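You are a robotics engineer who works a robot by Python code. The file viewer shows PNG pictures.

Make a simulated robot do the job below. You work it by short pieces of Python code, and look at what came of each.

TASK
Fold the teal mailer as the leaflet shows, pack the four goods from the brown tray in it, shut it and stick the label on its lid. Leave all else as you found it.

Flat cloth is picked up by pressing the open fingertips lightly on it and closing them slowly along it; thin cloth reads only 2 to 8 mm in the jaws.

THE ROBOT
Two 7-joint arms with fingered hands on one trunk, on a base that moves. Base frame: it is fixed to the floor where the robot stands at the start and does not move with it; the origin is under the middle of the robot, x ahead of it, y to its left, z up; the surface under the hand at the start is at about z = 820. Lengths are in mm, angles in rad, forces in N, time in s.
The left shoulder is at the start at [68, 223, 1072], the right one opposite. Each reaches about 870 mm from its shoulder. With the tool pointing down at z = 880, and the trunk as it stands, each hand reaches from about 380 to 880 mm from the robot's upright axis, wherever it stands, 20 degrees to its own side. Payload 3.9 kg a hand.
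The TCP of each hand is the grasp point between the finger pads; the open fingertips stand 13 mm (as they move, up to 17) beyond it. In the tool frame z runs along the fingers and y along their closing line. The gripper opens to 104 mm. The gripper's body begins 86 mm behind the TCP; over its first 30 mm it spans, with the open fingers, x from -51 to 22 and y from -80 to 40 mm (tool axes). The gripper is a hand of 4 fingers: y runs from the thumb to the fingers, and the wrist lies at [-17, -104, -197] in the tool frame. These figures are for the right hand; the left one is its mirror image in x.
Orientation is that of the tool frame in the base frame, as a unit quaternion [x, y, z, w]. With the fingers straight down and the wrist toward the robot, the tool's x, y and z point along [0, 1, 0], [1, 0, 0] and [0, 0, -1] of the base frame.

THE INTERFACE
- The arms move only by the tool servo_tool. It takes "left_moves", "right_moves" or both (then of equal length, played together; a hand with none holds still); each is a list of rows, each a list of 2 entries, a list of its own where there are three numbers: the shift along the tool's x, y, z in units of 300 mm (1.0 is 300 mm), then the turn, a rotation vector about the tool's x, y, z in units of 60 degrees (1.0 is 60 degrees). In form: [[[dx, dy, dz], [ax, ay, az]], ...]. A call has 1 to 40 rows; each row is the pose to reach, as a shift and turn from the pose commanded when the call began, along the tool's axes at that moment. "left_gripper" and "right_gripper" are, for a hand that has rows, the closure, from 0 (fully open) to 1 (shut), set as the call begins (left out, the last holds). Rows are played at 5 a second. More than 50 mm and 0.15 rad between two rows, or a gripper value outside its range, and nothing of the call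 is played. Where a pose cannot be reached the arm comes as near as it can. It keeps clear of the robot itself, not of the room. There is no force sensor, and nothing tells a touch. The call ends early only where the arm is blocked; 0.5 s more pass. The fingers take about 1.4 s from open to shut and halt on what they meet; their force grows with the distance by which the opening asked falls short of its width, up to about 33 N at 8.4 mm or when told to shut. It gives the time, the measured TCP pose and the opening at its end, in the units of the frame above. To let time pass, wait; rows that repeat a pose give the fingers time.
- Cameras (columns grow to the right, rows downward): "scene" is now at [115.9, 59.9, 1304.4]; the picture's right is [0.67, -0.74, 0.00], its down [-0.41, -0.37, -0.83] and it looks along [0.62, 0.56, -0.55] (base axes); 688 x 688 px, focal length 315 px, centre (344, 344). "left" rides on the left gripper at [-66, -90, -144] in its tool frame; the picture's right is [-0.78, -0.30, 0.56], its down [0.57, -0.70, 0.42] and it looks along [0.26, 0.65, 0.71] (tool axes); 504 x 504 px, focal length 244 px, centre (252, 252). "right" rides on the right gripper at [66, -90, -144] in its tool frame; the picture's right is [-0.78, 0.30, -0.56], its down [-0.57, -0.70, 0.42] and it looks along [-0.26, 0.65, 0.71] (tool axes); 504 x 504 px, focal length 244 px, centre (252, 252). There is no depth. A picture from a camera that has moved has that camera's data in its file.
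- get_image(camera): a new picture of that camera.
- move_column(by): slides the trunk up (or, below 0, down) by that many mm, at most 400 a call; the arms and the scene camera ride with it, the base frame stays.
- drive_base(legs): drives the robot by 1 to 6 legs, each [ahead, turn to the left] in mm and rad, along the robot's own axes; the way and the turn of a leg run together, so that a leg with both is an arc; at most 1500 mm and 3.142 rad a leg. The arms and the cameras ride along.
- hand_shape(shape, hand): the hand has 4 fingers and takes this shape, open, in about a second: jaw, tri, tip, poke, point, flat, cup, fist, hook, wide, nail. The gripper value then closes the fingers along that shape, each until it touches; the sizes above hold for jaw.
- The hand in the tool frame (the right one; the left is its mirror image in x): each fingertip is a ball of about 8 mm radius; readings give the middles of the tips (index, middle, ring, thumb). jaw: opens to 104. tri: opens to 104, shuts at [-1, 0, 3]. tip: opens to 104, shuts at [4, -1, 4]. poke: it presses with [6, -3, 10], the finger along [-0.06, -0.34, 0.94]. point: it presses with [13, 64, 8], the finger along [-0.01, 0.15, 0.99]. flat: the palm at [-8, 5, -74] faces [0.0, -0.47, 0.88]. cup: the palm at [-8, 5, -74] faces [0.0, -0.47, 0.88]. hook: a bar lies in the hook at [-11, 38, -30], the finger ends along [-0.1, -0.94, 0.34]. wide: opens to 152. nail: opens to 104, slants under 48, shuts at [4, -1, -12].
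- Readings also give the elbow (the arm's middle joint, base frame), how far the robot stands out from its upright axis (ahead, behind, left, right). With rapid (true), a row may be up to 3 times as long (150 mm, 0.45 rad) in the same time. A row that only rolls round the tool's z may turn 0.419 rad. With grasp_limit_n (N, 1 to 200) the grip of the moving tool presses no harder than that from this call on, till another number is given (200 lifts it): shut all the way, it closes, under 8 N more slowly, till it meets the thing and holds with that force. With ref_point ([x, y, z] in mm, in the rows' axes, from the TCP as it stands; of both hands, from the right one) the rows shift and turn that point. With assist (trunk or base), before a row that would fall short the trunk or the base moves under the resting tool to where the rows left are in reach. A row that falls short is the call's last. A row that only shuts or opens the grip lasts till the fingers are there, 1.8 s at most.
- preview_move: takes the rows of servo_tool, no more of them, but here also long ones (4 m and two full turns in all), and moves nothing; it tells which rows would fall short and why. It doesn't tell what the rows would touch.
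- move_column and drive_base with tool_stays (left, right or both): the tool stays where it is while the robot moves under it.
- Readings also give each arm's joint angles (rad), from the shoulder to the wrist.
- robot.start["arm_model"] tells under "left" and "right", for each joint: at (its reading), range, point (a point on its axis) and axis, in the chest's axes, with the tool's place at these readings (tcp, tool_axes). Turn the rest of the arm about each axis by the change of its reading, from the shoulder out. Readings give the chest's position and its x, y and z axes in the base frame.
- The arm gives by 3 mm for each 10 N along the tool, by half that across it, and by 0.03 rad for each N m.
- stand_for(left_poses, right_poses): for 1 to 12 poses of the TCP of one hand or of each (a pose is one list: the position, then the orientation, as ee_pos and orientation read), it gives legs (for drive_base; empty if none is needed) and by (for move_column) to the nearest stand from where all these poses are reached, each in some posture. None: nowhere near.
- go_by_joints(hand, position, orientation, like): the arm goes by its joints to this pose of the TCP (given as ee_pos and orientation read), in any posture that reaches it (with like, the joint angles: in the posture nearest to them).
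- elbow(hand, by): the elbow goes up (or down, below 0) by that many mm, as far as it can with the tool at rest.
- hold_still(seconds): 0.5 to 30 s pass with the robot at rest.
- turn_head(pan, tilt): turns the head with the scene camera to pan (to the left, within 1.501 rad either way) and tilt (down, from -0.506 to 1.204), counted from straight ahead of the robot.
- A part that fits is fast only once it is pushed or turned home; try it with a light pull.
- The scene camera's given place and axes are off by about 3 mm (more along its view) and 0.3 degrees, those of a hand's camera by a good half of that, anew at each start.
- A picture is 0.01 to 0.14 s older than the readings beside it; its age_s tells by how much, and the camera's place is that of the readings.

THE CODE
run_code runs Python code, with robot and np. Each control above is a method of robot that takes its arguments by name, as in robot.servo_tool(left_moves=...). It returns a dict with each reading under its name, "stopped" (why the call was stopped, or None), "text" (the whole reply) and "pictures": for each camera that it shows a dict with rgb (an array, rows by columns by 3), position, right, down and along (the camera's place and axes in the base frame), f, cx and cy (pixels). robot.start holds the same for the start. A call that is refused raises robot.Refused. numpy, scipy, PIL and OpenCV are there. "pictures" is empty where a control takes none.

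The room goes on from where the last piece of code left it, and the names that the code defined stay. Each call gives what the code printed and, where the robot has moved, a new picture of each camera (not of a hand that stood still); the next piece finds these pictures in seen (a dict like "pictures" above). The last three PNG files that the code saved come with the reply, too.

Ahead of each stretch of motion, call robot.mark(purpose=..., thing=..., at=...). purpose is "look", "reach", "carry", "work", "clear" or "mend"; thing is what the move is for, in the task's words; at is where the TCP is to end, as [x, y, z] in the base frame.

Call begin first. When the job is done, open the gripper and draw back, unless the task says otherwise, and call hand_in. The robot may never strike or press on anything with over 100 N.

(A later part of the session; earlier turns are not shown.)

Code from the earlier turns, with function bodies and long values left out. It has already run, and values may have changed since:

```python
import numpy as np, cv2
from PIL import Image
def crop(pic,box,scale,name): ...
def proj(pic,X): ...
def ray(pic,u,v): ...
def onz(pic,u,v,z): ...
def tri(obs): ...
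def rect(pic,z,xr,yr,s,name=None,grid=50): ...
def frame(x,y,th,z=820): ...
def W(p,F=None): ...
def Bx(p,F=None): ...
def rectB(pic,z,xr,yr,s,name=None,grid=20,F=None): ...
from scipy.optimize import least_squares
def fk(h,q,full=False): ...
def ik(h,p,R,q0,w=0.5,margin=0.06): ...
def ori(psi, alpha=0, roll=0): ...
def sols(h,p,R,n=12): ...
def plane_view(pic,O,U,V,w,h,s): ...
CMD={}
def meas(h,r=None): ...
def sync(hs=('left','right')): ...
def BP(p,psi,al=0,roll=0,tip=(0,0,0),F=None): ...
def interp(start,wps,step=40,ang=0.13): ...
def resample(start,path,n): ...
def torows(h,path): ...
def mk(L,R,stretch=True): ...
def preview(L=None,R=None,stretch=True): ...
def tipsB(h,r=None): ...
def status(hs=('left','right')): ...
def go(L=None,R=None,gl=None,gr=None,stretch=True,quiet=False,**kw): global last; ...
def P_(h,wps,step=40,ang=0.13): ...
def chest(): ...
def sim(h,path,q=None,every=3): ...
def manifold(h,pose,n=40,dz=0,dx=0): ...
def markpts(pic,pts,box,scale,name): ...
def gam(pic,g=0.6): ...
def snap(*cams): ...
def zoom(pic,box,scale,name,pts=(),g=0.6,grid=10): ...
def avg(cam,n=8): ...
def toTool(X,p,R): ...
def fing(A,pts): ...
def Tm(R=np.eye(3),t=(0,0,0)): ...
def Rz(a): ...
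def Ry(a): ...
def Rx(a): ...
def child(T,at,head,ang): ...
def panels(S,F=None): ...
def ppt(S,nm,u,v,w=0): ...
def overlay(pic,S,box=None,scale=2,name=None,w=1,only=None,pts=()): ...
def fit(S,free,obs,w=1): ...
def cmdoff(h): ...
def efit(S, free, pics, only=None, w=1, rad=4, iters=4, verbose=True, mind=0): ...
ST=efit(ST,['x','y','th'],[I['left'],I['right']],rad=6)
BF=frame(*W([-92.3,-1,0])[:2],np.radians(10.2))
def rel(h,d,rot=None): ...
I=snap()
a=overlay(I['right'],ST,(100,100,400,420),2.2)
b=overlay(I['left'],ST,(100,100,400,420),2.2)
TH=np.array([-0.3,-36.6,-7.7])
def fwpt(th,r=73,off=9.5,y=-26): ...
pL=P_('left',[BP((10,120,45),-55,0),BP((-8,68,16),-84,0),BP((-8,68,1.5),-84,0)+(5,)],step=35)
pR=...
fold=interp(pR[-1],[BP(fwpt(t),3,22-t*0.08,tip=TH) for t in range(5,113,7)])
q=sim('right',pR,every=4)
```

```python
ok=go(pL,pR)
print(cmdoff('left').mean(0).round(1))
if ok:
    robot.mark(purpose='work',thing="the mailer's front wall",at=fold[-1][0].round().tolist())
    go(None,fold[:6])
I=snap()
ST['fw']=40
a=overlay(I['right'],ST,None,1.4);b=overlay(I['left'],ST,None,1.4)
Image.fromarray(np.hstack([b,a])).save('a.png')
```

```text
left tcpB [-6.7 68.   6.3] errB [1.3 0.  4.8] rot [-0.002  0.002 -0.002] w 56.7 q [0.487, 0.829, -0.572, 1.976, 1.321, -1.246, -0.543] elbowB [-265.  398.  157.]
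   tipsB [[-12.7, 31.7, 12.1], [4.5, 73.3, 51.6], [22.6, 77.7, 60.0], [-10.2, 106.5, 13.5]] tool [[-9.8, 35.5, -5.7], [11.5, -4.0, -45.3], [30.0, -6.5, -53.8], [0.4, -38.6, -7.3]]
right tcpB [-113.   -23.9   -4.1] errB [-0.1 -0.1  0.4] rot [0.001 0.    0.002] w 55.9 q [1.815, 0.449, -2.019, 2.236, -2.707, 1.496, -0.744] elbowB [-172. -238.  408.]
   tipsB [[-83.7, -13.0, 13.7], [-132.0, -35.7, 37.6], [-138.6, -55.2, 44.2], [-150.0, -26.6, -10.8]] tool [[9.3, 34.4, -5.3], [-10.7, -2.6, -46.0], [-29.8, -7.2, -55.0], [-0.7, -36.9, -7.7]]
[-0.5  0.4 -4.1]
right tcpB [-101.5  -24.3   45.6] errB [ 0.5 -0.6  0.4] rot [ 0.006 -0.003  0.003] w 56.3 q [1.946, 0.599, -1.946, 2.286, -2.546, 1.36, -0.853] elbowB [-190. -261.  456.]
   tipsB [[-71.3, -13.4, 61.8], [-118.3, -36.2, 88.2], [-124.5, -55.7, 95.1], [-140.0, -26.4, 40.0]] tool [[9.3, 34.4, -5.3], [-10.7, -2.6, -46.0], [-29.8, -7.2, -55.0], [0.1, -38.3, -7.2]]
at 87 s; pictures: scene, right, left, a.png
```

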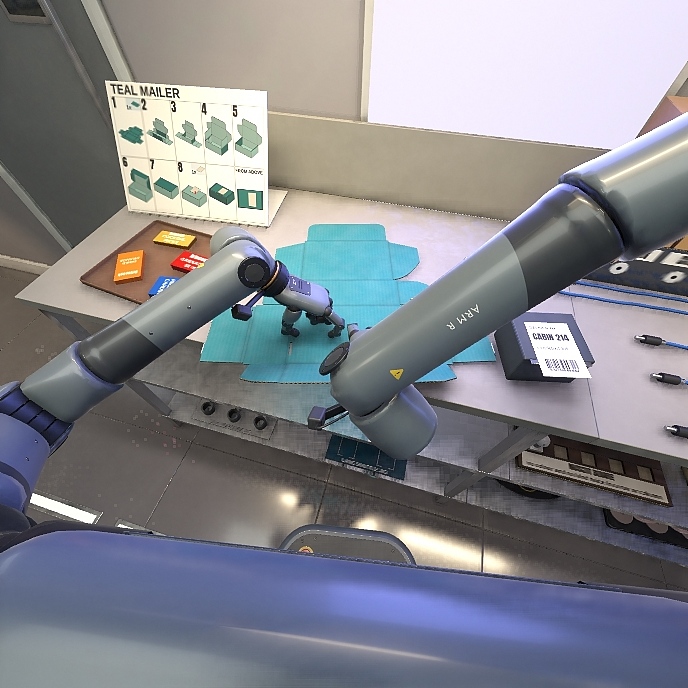

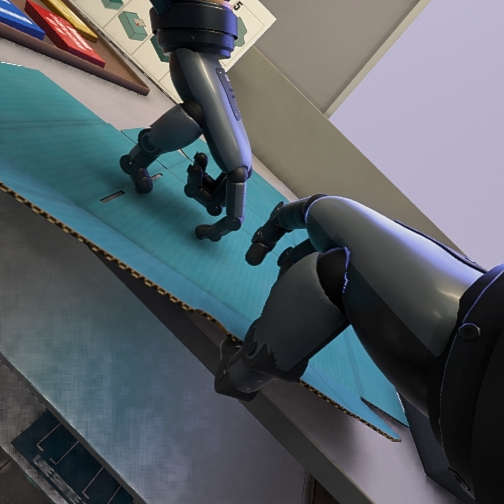

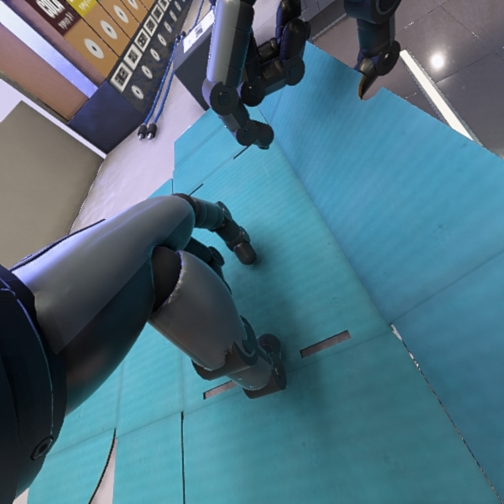

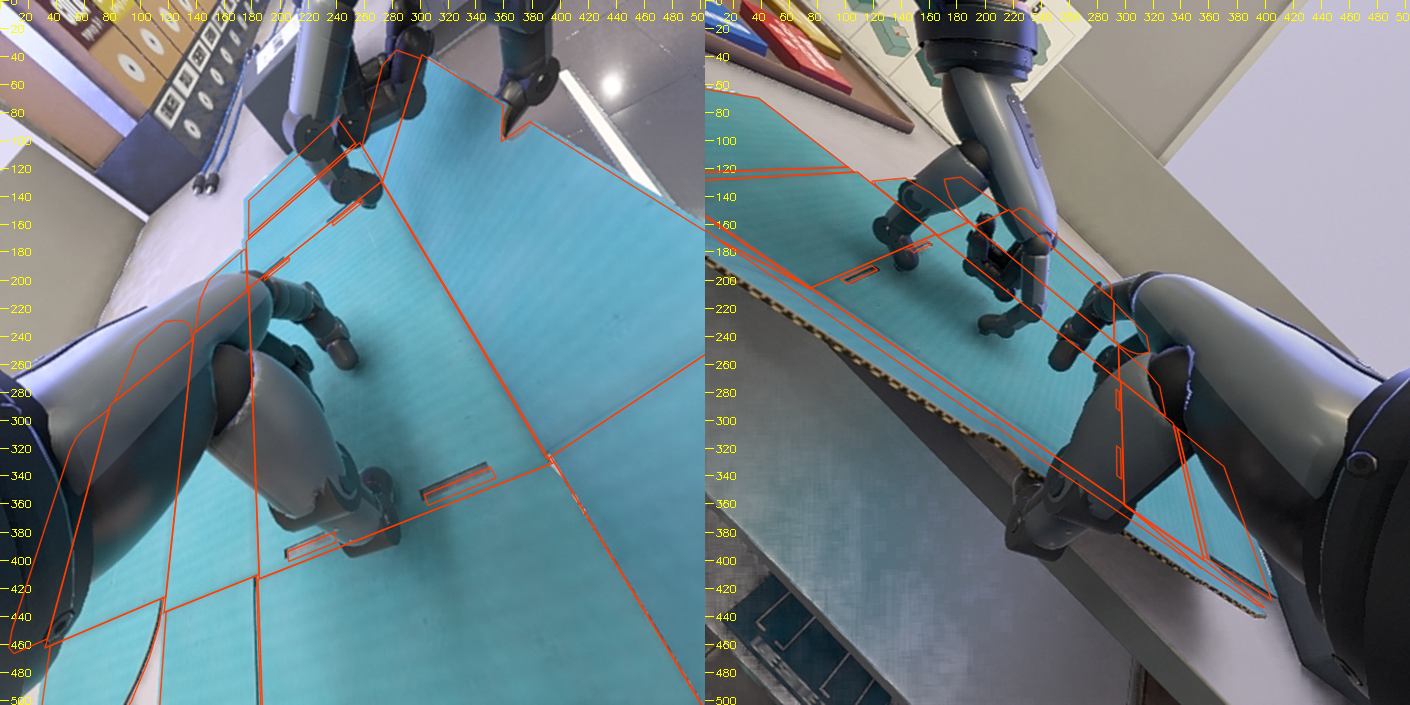

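```python
fold2=P_('right',[BP(fwpt(t,r=71,off=8),3,22-t*0.08,tip=TH) for t in range(48,113,9)],step=20)
go(None,fold2)
I=snap()
ST['fw']=111
a=overlay(I['right'],ST,None,1.4);b=overlay(I['left'],ST,None,1.4)
Image.fromarray(np.hstack([b,a])).save('a.png')
```

```text
right tcpB [-23.7 -25.1  71.9] errB [-2.  -1.4  0.9] rot [ 0.006 -0.001  0.   ] w 56.0 q [2.0, 0.724, -1.948, 2.047, -2.335, 1.021, -1.157] elbowB [-209. -293.  478.]
   tipsB [[8.0, -14.2, 85.0], [-36.2, -36.8, 116.0], [-41.7, -56.2, 123.6], [-60.7, -26.0, 71.8]] tool [[9.3, 34.4, -5.3], [-10.7, -2.6, -46.0], [-29.8, -7.2, -55.0], [1.1, -36.0, -8.3]]
at 89 s; pictures: scene, right, a.png
```

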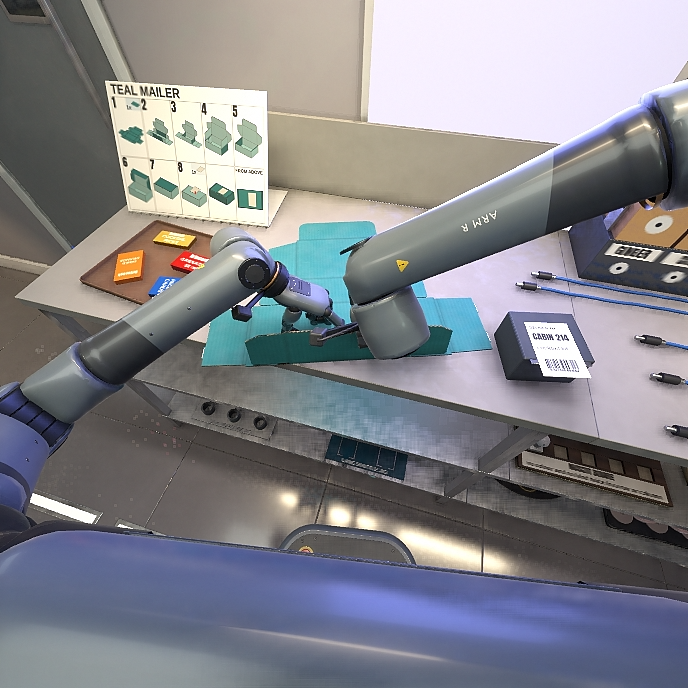

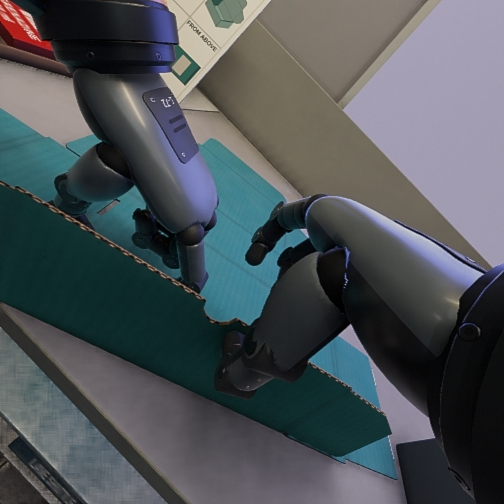

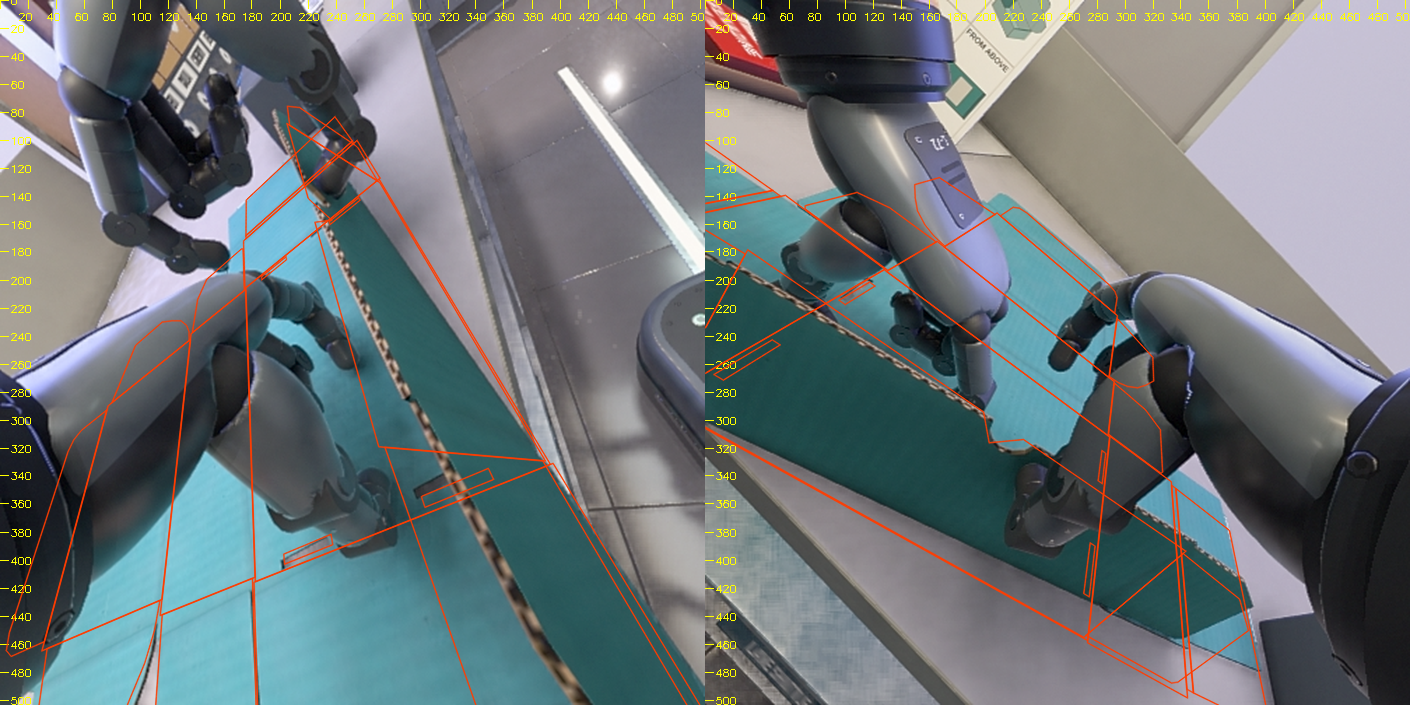

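```python
ST.update(x=5,y=0,th=4,fw=102)
ST=efit(ST,['x','y','th'],[I['scene']],only=['sL','sR','s2L','s2R','tuck','dL'],rad=7)
ST=fit(ST,['fw'],[(I['right'],'fw',(81,-11,0),(203,299)),(I['left'],'fw',(81,-117.5,0),(293,287))])
a=overlay(I['right'],ST,None,1.4);b=overlay(I['left'],ST,None,1.4)
Image.fromarray(np.hstack([b,a])).save('a.png')
overlay(I['scene'],ST,(170,200,520,440),3.5,'c.png')
status()
```

```text
{'x': 10.7, 'y': 4.3, 'th': 4.2} n 105 med 0.62
{'fw': np.float64(99.8)} res [-4.1, -1.2, 6.0, 8.4]
left tcpB [-5.9 67.   7.1] errB [ 2.1 -1.   5.6] rot [-0.002 -0.006 -0.006] w 57.5 q [0.487, 0.829, -0.572, 1.977, 1.318, -1.244, -0.543] elbowB [-266.  399.  156.]
   tipsB [[-12.7, 30.2, 12.4], [4.9, 72.2, 52.5], [23.0, 76.5, 61.1], [-8.3, 103.8, 13.9]] tool [[-10.3, 35.9, -5.3], [11.5, -4.0, -45.3], [30.0, -6.5, -53.8], [1.3, -36.9, -6.9]]
right tcpB [-23.7 -25.1  71.9] errB [-2.  -1.4  0.9] rot [ 0.006 -0.001  0.   ] w 56.0 q [2.0, 0.724, -1.948, 2.047, -2.335, 1.021, -1.157] elbowB [-209. -293.  478.]
   tipsB [[8.0, -14.2, 85.0], [-36.2, -36.8, 116.0], [-41.7, -56.2, 123.6], [-60.7, -26.0, 71.8]] tool [[9.3, 34.4, -5.3], [-10.7, -2.6, -46.0], [-29.8, -7.2, -55.0], [1.1, -36.0, -8.3]]
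at 89 s; pictures: a.png, c.png
```

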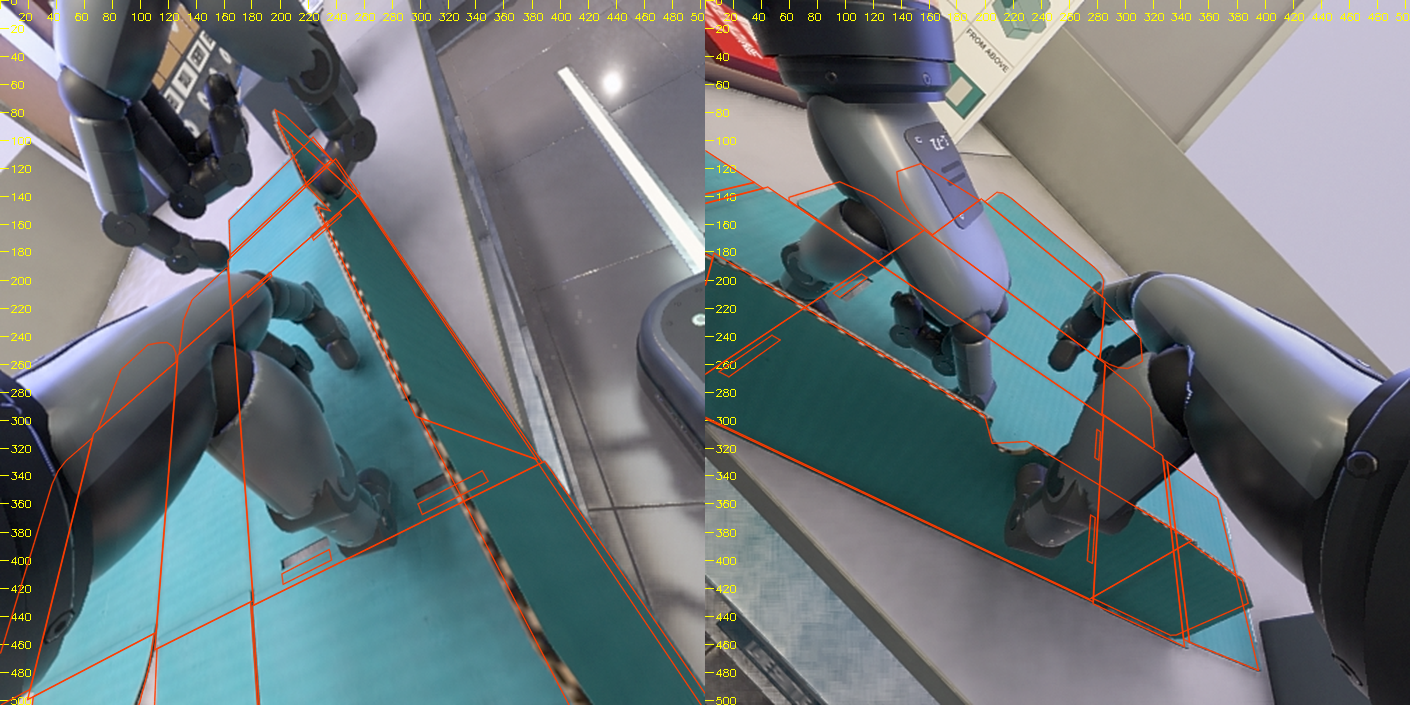

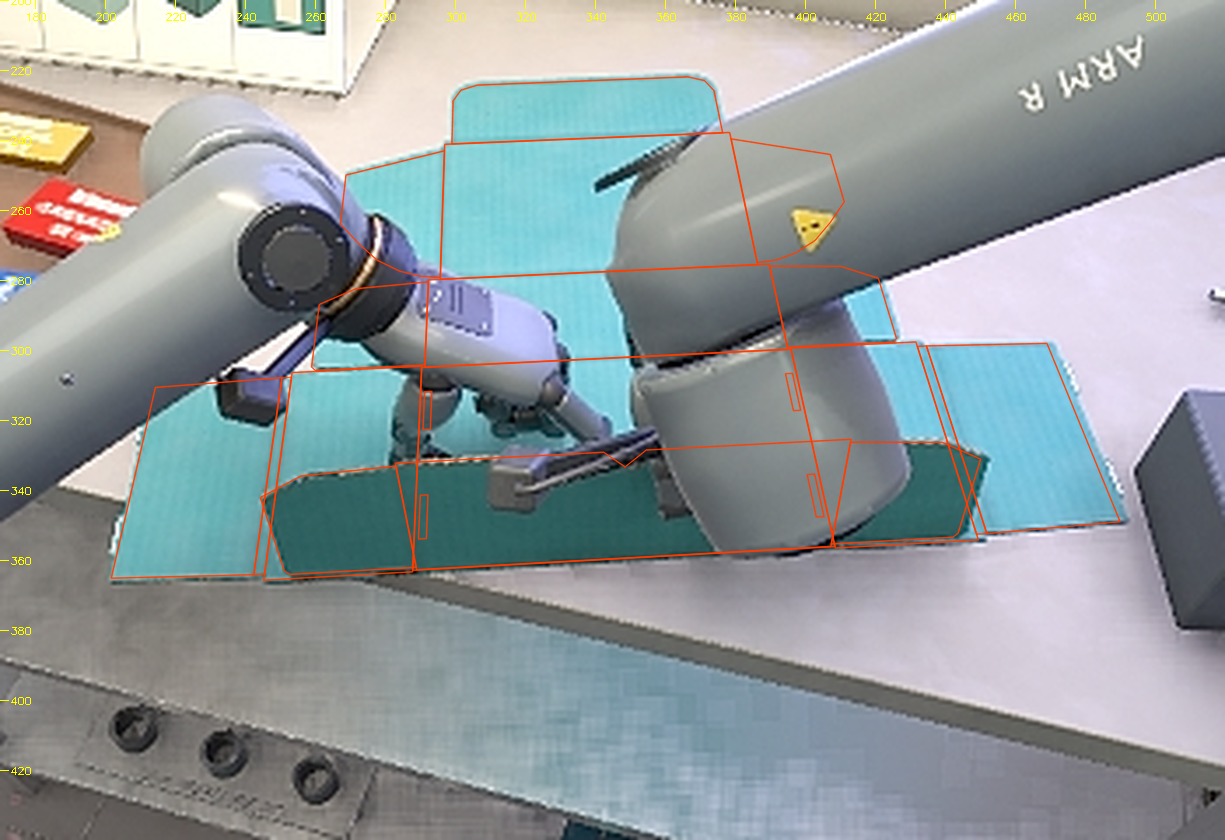

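```python
robot.mark(purpose='clear',thing="the mailer's front wall",at=BP((-100,-24,64),5,14,tip=TH)[0].round().tolist())
go(None,P_('right',[BP((-80,-25,68),5,14,tip=TH),BP((-100,-24,63),5,14,tip=TH)],step=12))
I=snap()
ST['y']=2
ST['fw']=85
a=overlay(I['right'],ST,None,1.4);b=overlay(I['left'],ST,None,1.4)
Image.fromarray(np.hstack([b,a])).save('a.png')
```

```text
right tcpB [-62.9 -20.2  63.8] errB [-0.1  0.2 -0.6] rot [-0.002 -0.    -0.001] w 56.1 q [1.998, 0.709, -1.934, 2.175, -2.407, 1.119, -1.065] elbowB [-204. -287.  475.]
   tipsB [[-31.7, -8.2, 77.2], [-75.6, -32.0, 107.8], [-80.5, -51.5, 115.5], [-100.8, -23.2, 61.6]] tool [[9.3, 34.4, -5.3], [-10.7, -2.6, -46.0], [-29.8, -7.2, -55.0], [0.3, -37.4, -7.1]]
at 91 s; pictures: scene, right, a.png
```

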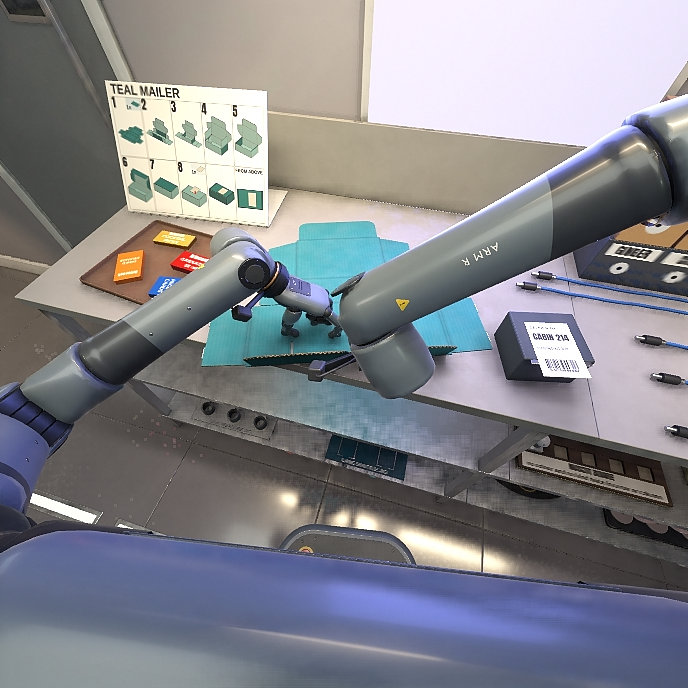

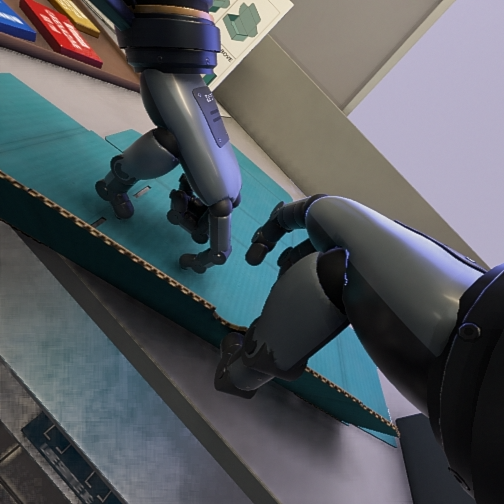

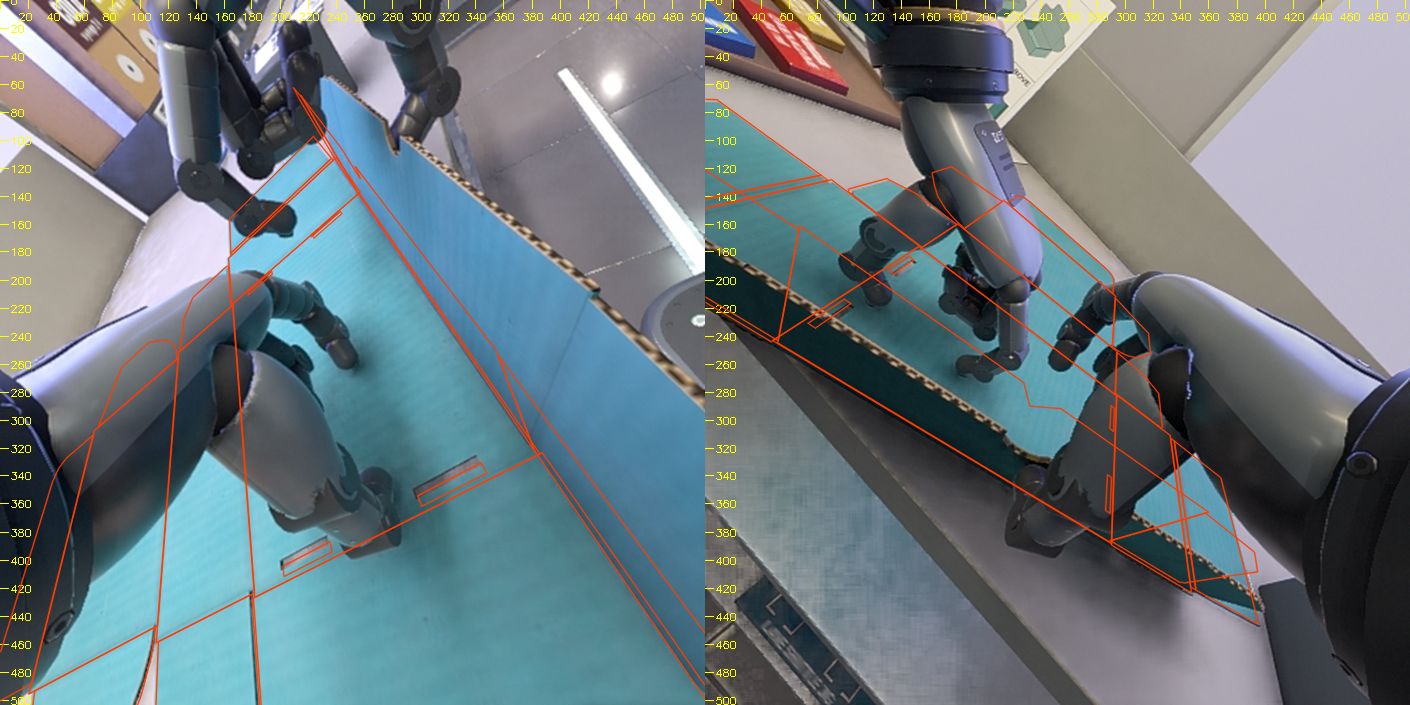

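```python
def toB(S,p): return (Tm(Rz(S['th']),(S['x'],S['y'],0))@[*p,1])[:3]
go(None,P_('right',[BP(toB(ST,fwpt(t,r=71,off=9.5,y=-22)),5,16,tip=TH) for t in (55,45,36)],step=14))
I=snap()
ST['fw']=50
a=overlay(I['right'],ST,None,1.4);b=overlay(I['left'],ST,None,1.4)
Image.fromarray(np.hstack([b,a])).save('a.png')
```

```text
right tcpB [-89.9 -25.2  36.2] errB [ 0.3  1.4 -1.5] rot [0.001 0.006 0.003] w 56.1 q [1.93, 0.653, -1.957, 2.248, -2.538, 1.237, -0.939] elbowB [-194. -280.  454.]
   tipsB [[-59.2, -13.1, 50.6], [-103.8, -37.3, 79.8], [-108.9, -56.9, 87.2], [-126.1, -28.5, 33.4]] tool [[9.3, 34.4, -5.3], [-10.7, -2.6, -46.0], [-29.8, -7.2, -55.0], [0.0, -35.8, -7.1]]
at 93 s; pictures: scene, right, a.png
```

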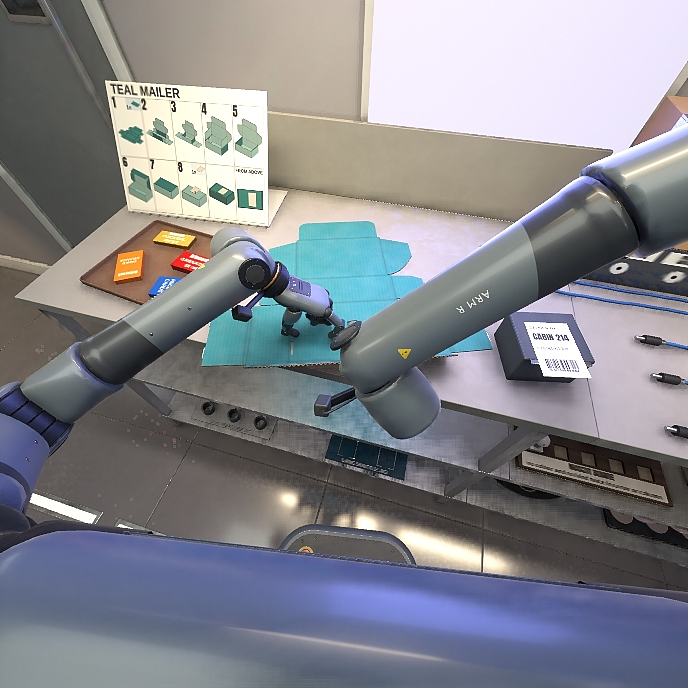

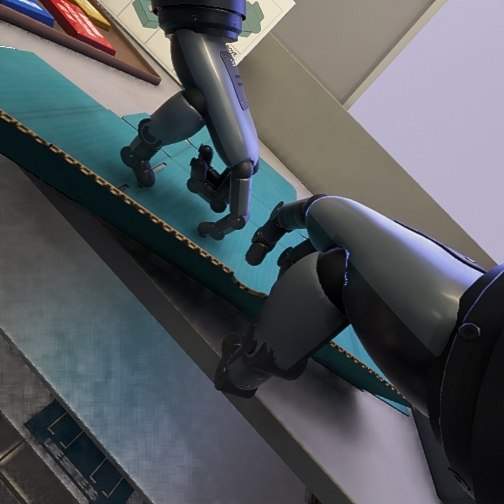

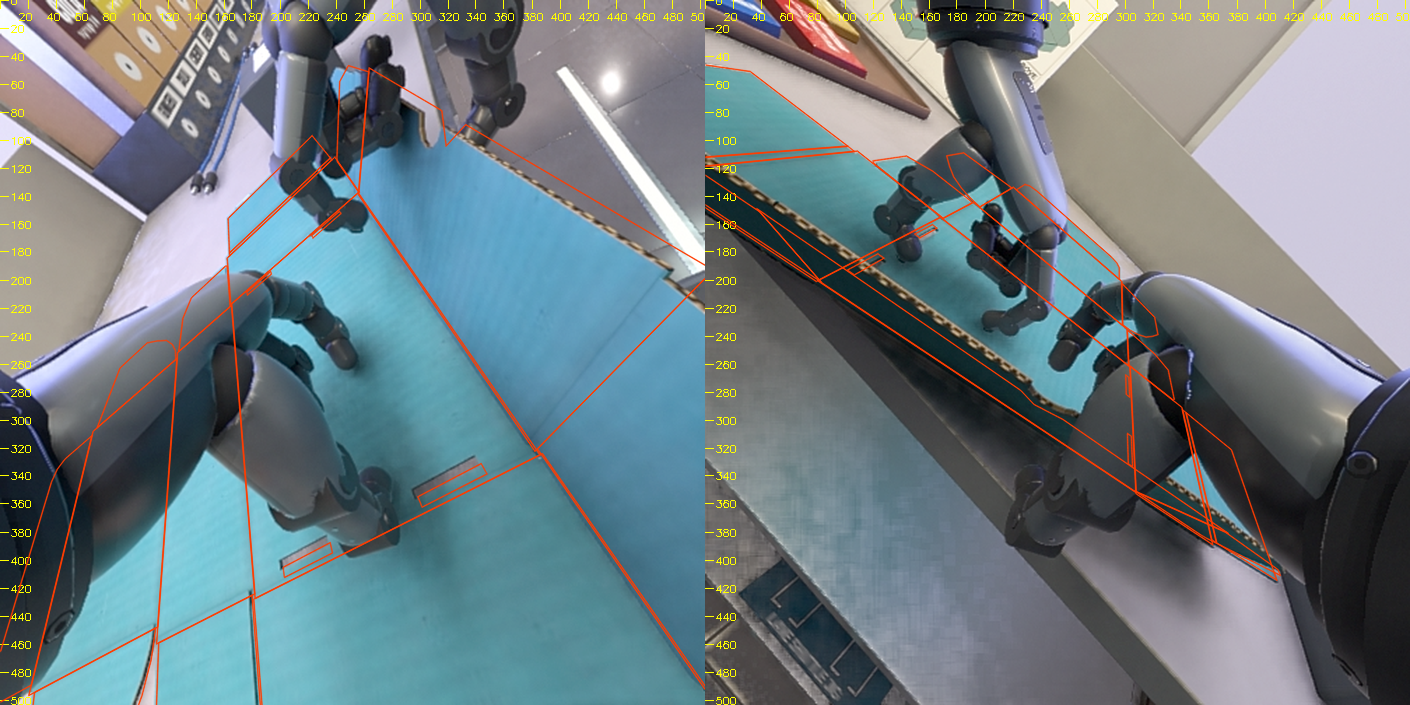

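```python
ST=fit(ST,['x','y','th','fw'],[(I['left'],'fw',(81,-117.5,0),(478,192)),(I['left'],'fw',(81,-11,0),(313,97)),(I['right'],'fw',(81,-11,0),(232,273)),(I['left'],'base',(-56,112.5),(339,326)),(I['left'],'base',(-25,112.5),(295,349)),(I['left'],'base',(56,112.5),(200,398)),(I['left'],'sR',(0,-78),(255,140))])
a=overlay(I['right'],ST,None,1.4);b=overlay(I['left'],ST,None,1.4)
Image.fromarray(np.hstack([b,a])).save('a.png')
```

```text
{'x': np.float64(13.6), 'y': np.float64(-0.8), 'th': np.float64(4.6), 'fw': np.float64(54.5)} res [-0.7, -0.1, 4.1, -6.4, 4.3, -1.3, -1.6, 1.1, -1.5, 1.8, -0.6, 3.8, -1.9, -2.5]
at 93 s; pictures: a.png
```

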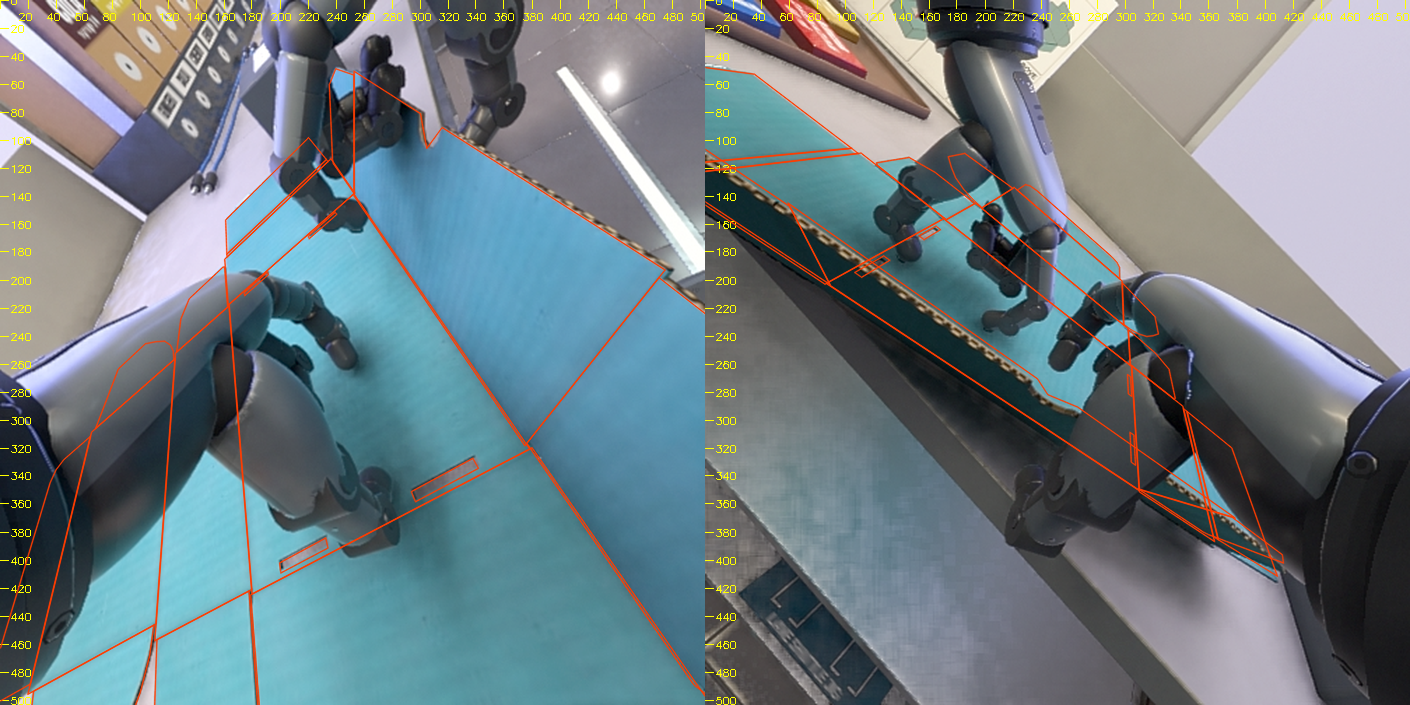

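```python
def rebase():
    global BF
    BF=BF@Tm(Rz(ST['th']),(ST['x'],ST['y'],0));ST.update(x=0,y=0,th=0)
ST.update(x=12.5,y=0.5,th=4.4);rebase()
robot.mark(purpose='reach',thing="the mailer's base",at=W((58,5,8)).round().tolist())
pL=P_('left',[rel('left',(3,0,22))+(12,),BP((58,5,24),-88,0),],step=25)
pR=P_('right',[BP(fwpt(52,r=66,y=-25),0,18,tip=TH)],step=10)
go(pL,pR,gl=0.0)
go(P_('left',[BP((58,5,7),-88,0)],step=6),None)
print(cmdoff('left').round(1))
fold=P_('right',[BP(fwpt(t,r=66,off=9,y=-25),0,18+(t-55)*0.2,tip=TH) for t in range(63,136,9)],step=20)
preview(None,fold)
```

```text
left tcpB [59.7  5.  24.5] errB [ 1.7 -0.   0.5] rot [-0.    -0.004 -0.003] w 104.4 q [0.764, 0.627, -0.658, 1.628, 1.312, -1.269, -0.572] elbowB [-187.  347.  171.]
   tipsB [[49.2, -53.0, 21.1], [70.9, 9.4, 69.8], [89.2, 12.5, 78.4], [57.9, 64.9, 23.3]] tool [[-12.3, 57.6, 3.4], [11.5, -4.0, -45.3], [30.0, -6.5, -53.8], [0.1, -60.0, 1.2]]
right tcpB [-87.  -25.5  49.9] errB [ 1.  -0.8 -1.2] rot [-0.001  0.004 -0.002] w 56.1 q [1.957, 0.684, -1.96, 2.239, -2.541, 1.229, -0.953] elbowB [-236. -275.  465.]
   tipsB [[-55.8, -16.3, 65.5], [-103.5, -36.2, 92.9], [-110.7, -55.3, 100.1], [-123.2, -25.5, 45.7]] tool [[9.3, 34.4, -5.3], [-10.7, -2.6, -46.0], [-29.8, -7.2, -55.0], [0.0, -35.8, -7.1]]
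left tcpB [60.3  4.8 10. ] errB [ 2.3 -0.2  3. ] rot [-0.003 -0.006 -0.003] w 104.4 q [0.75, 0.616, -0.667, 1.607, 1.304, -1.246, -0.595] elbowB [-189.  340.  169.]
   tipsB [[50.7, -54.4, 6.5], [71.4, 9.3, 55.4], [89.7, 12.4, 64.0], [57.8, 65.8, 9.1]] tool [[-11.5, 58.9, 3.6], [11.5, -4.0, -45.3], [30.0, -6.5, -53.8], [-0.5, -61.0, 0.7]]
[[-2.   0.2 -2.5]
 [-0.9  0.3 -2.4]
 [-0.9  0.6 -3. ]
 [-0.6  0.  -3.1]]
every row is in reach
right fingertips at the last pose, as now bent (base frame): [[636.0, 423.0, 912.0], [590.0, 390.0, 924.0], [588.0, 369.0, 929.0], [582.0, 399.0, 874.0]]
at 96 s; pictures: scene, right, left
```

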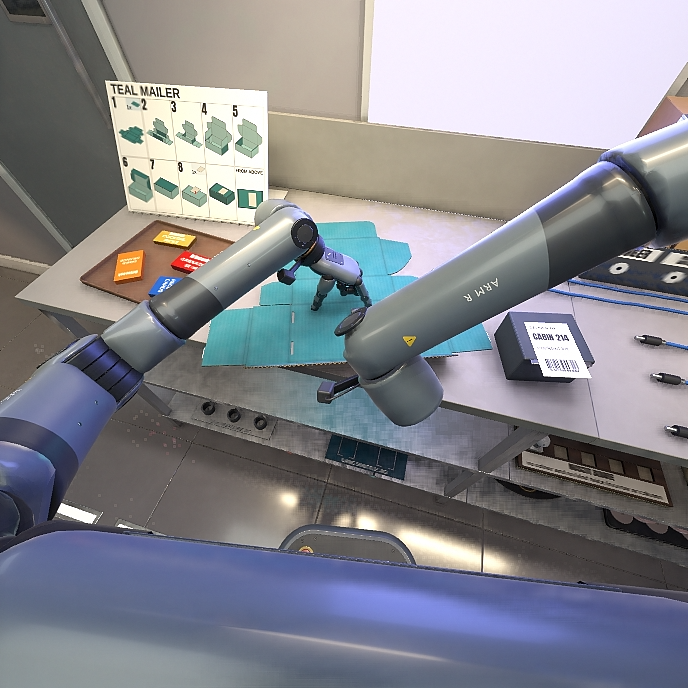

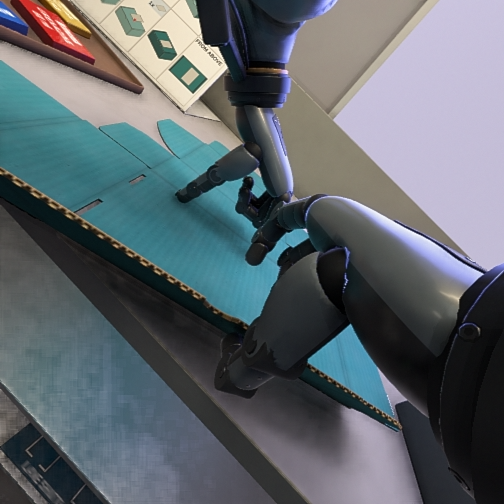

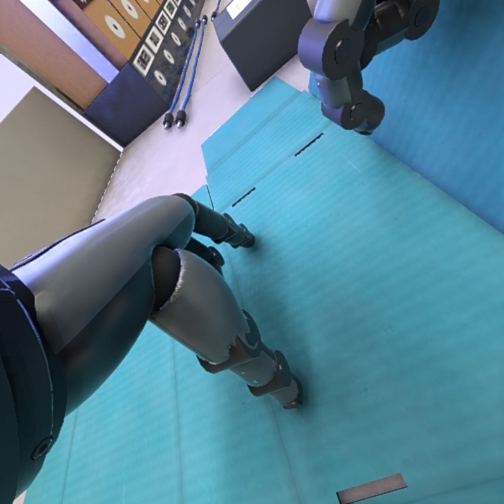

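```python
robot.mark(purpose='work',thing="the mailer's front wall",at=fold[-1][0].round().tolist())
go(P_('left',[BP((58,5,4.5),-88,0)]),fold,stretch=False)
I=snap()
ST['fw']=135
def both(S=None,I_=None,sc=1.4,name='a.png'):
    S=S or ST;I_=I_ or I
    Image.fromarray(np.hstack([overlay(I_['left'],S,None,sc),overlay(I_['right'],S,None,sc)])).save(name)
both();overlay(I['scene'],ST,(170,200,520,440),3.5,'c.png')
```

```text
left tcpB [58.6  1.6 12.2] errB [ 0.6 -3.4  7.7] rot [-0.019 -0.004 -0.001] w 90.3 q [0.75, 0.611, -0.663, 1.602, 1.311, -1.241, -0.595] elbowB [-191.  344.  167.]
   tipsB [[48.2, -51.5, 9.0], [69.8, 6.9, 57.5], [88.1, 10.2, 66.0], [56.0, 60.7, 9.3]] tool [[-12.2, 52.7, 4.1], [11.5, -4.0, -45.3], [30.0, -6.5, -53.8], [-0.6, -59.2, 1.8]]
right tcpB [ -4.3 -23.5  71. ] errB [-2.2  1.2  2.9] rot [0.002 0.001 0.005] w 55.9 q [1.916, 0.604, -2.009, 2.093, -2.815, 1.321, -0.866] elbowB [-223. -256.  445.]
   tipsB [[21.3, -14.1, 94.6], [-32.1, -34.5, 107.7], [-40.8, -53.6, 112.5], [-37.8, -23.3, 57.8]] tool [[9.3, 34.4, -5.3], [-10.7, -2.6, -46.0], [-29.8, -7.2, -55.0], [0.4, -35.2, -7.8]]
at 99 s; pictures: scene, right, left, a.png, c.png
```

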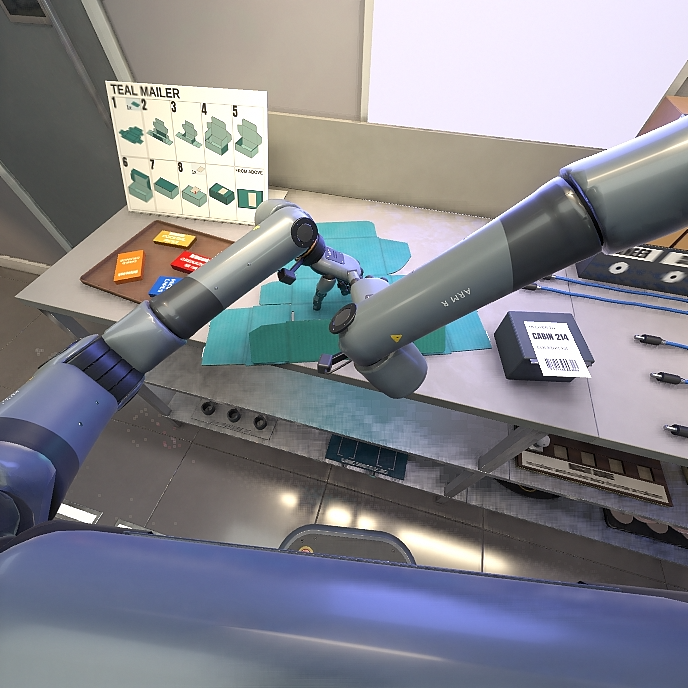

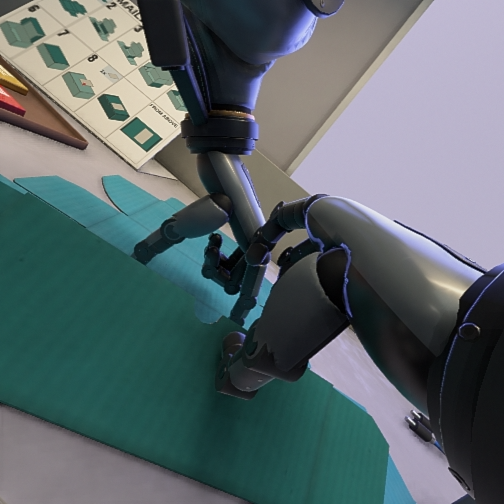

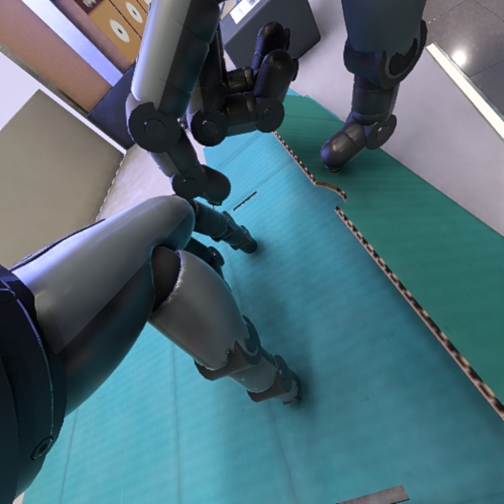

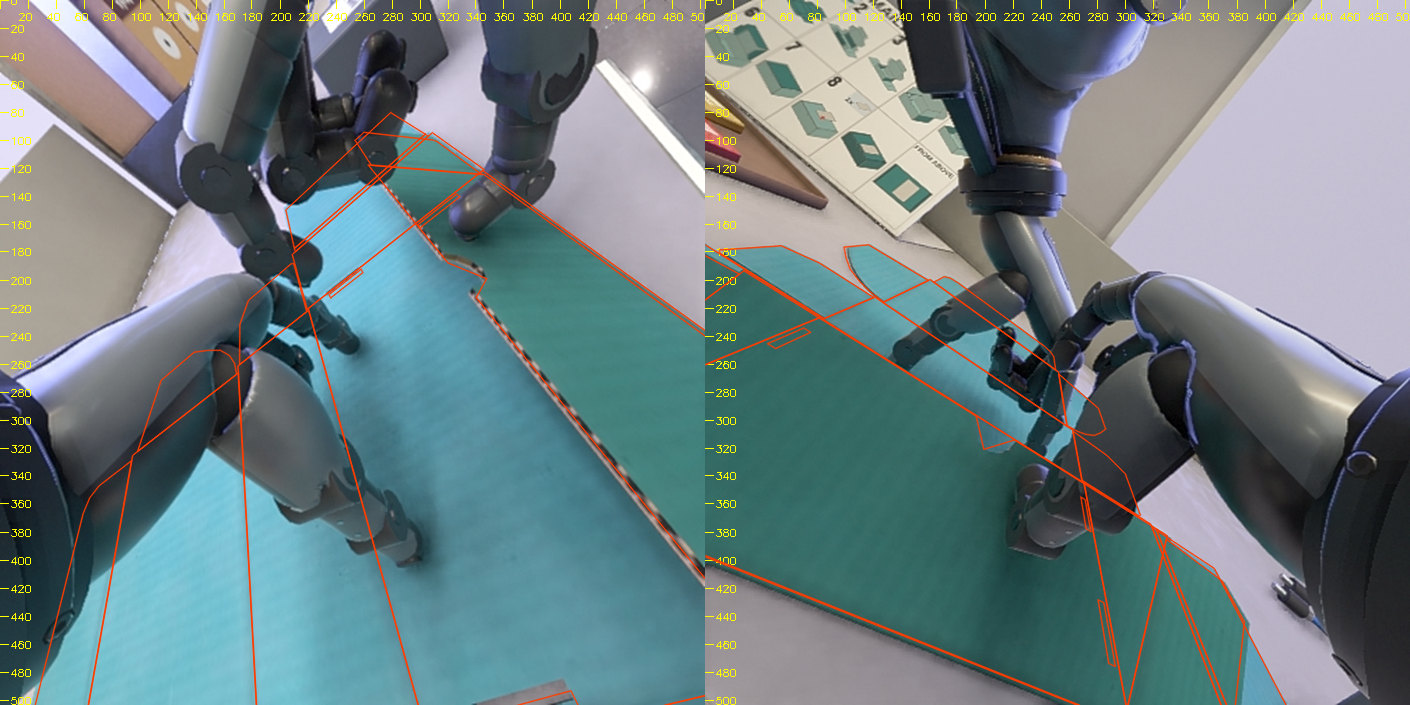

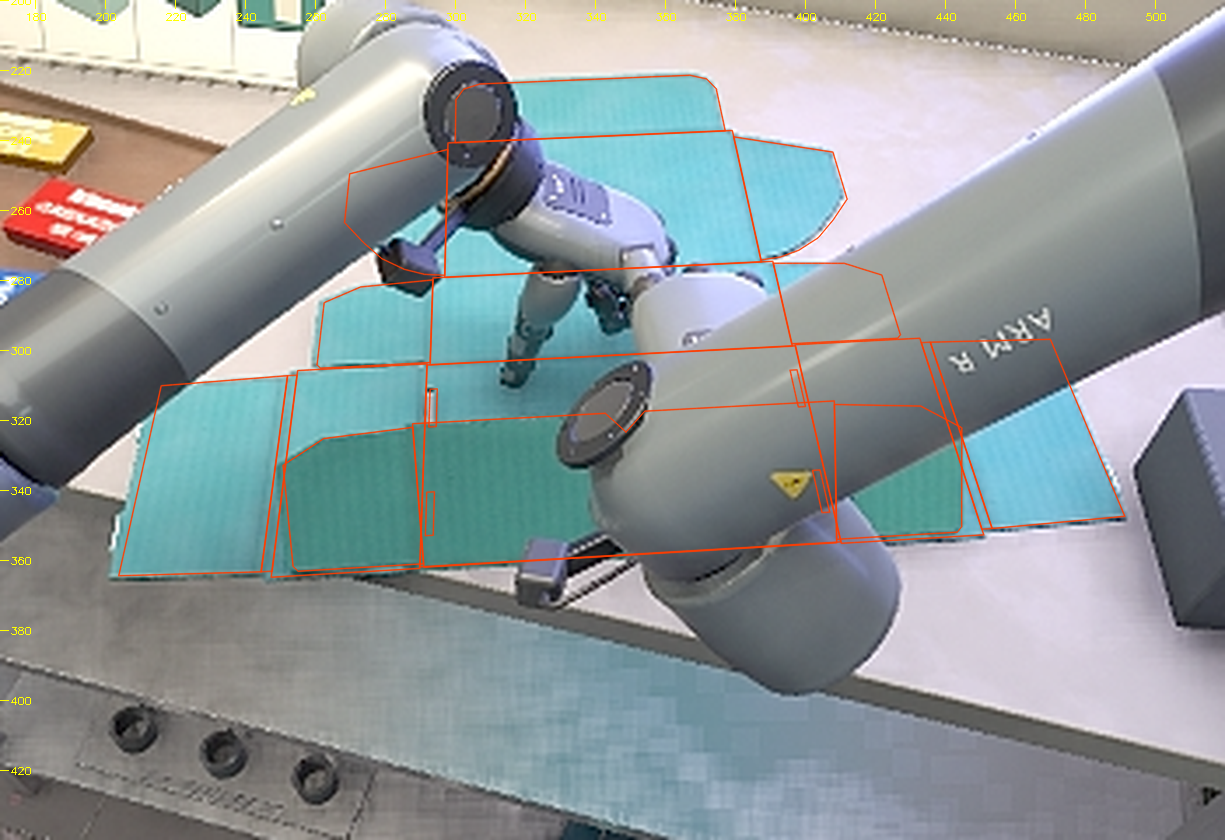

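```python
robot.mark(purpose='clear',thing="the mailer's front wall",at=BP(fwpt(72,r=62,y=-25),0,12,tip=TH)[0].round().tolist())
go(None,P_('right',[BP(fwpt(t,r=64,off=9,y=-25),0,12+(t-70)*0.33,tip=TH) for t in range(122,69,-13)],step=20))
I=snap()
ST['fw']=88
both()
```

```text
right tcpB [-72.6 -24.   59.9] errB [-2.7  0.7  1.8] rot [ 0.003 -0.001 -0.002] w 56.3 q [2.004, 0.728, -1.963, 2.147, -2.372, 1.059, -1.094] elbowB [-244. -276.  477.]
   tipsB [[-40.1, -14.8, 72.3], [-86.4, -35.5, 104.8], [-91.2, -53.9, 112.1], [-110.7, -23.9, 59.3]] tool [[9.3, 34.4, -5.3], [-11.4, -4.1, -46.8], [-29.8, -7.2, -55.0], [0.0, -37.4, -7.4]]
at 101 s; pictures: scene, right, a.png
```

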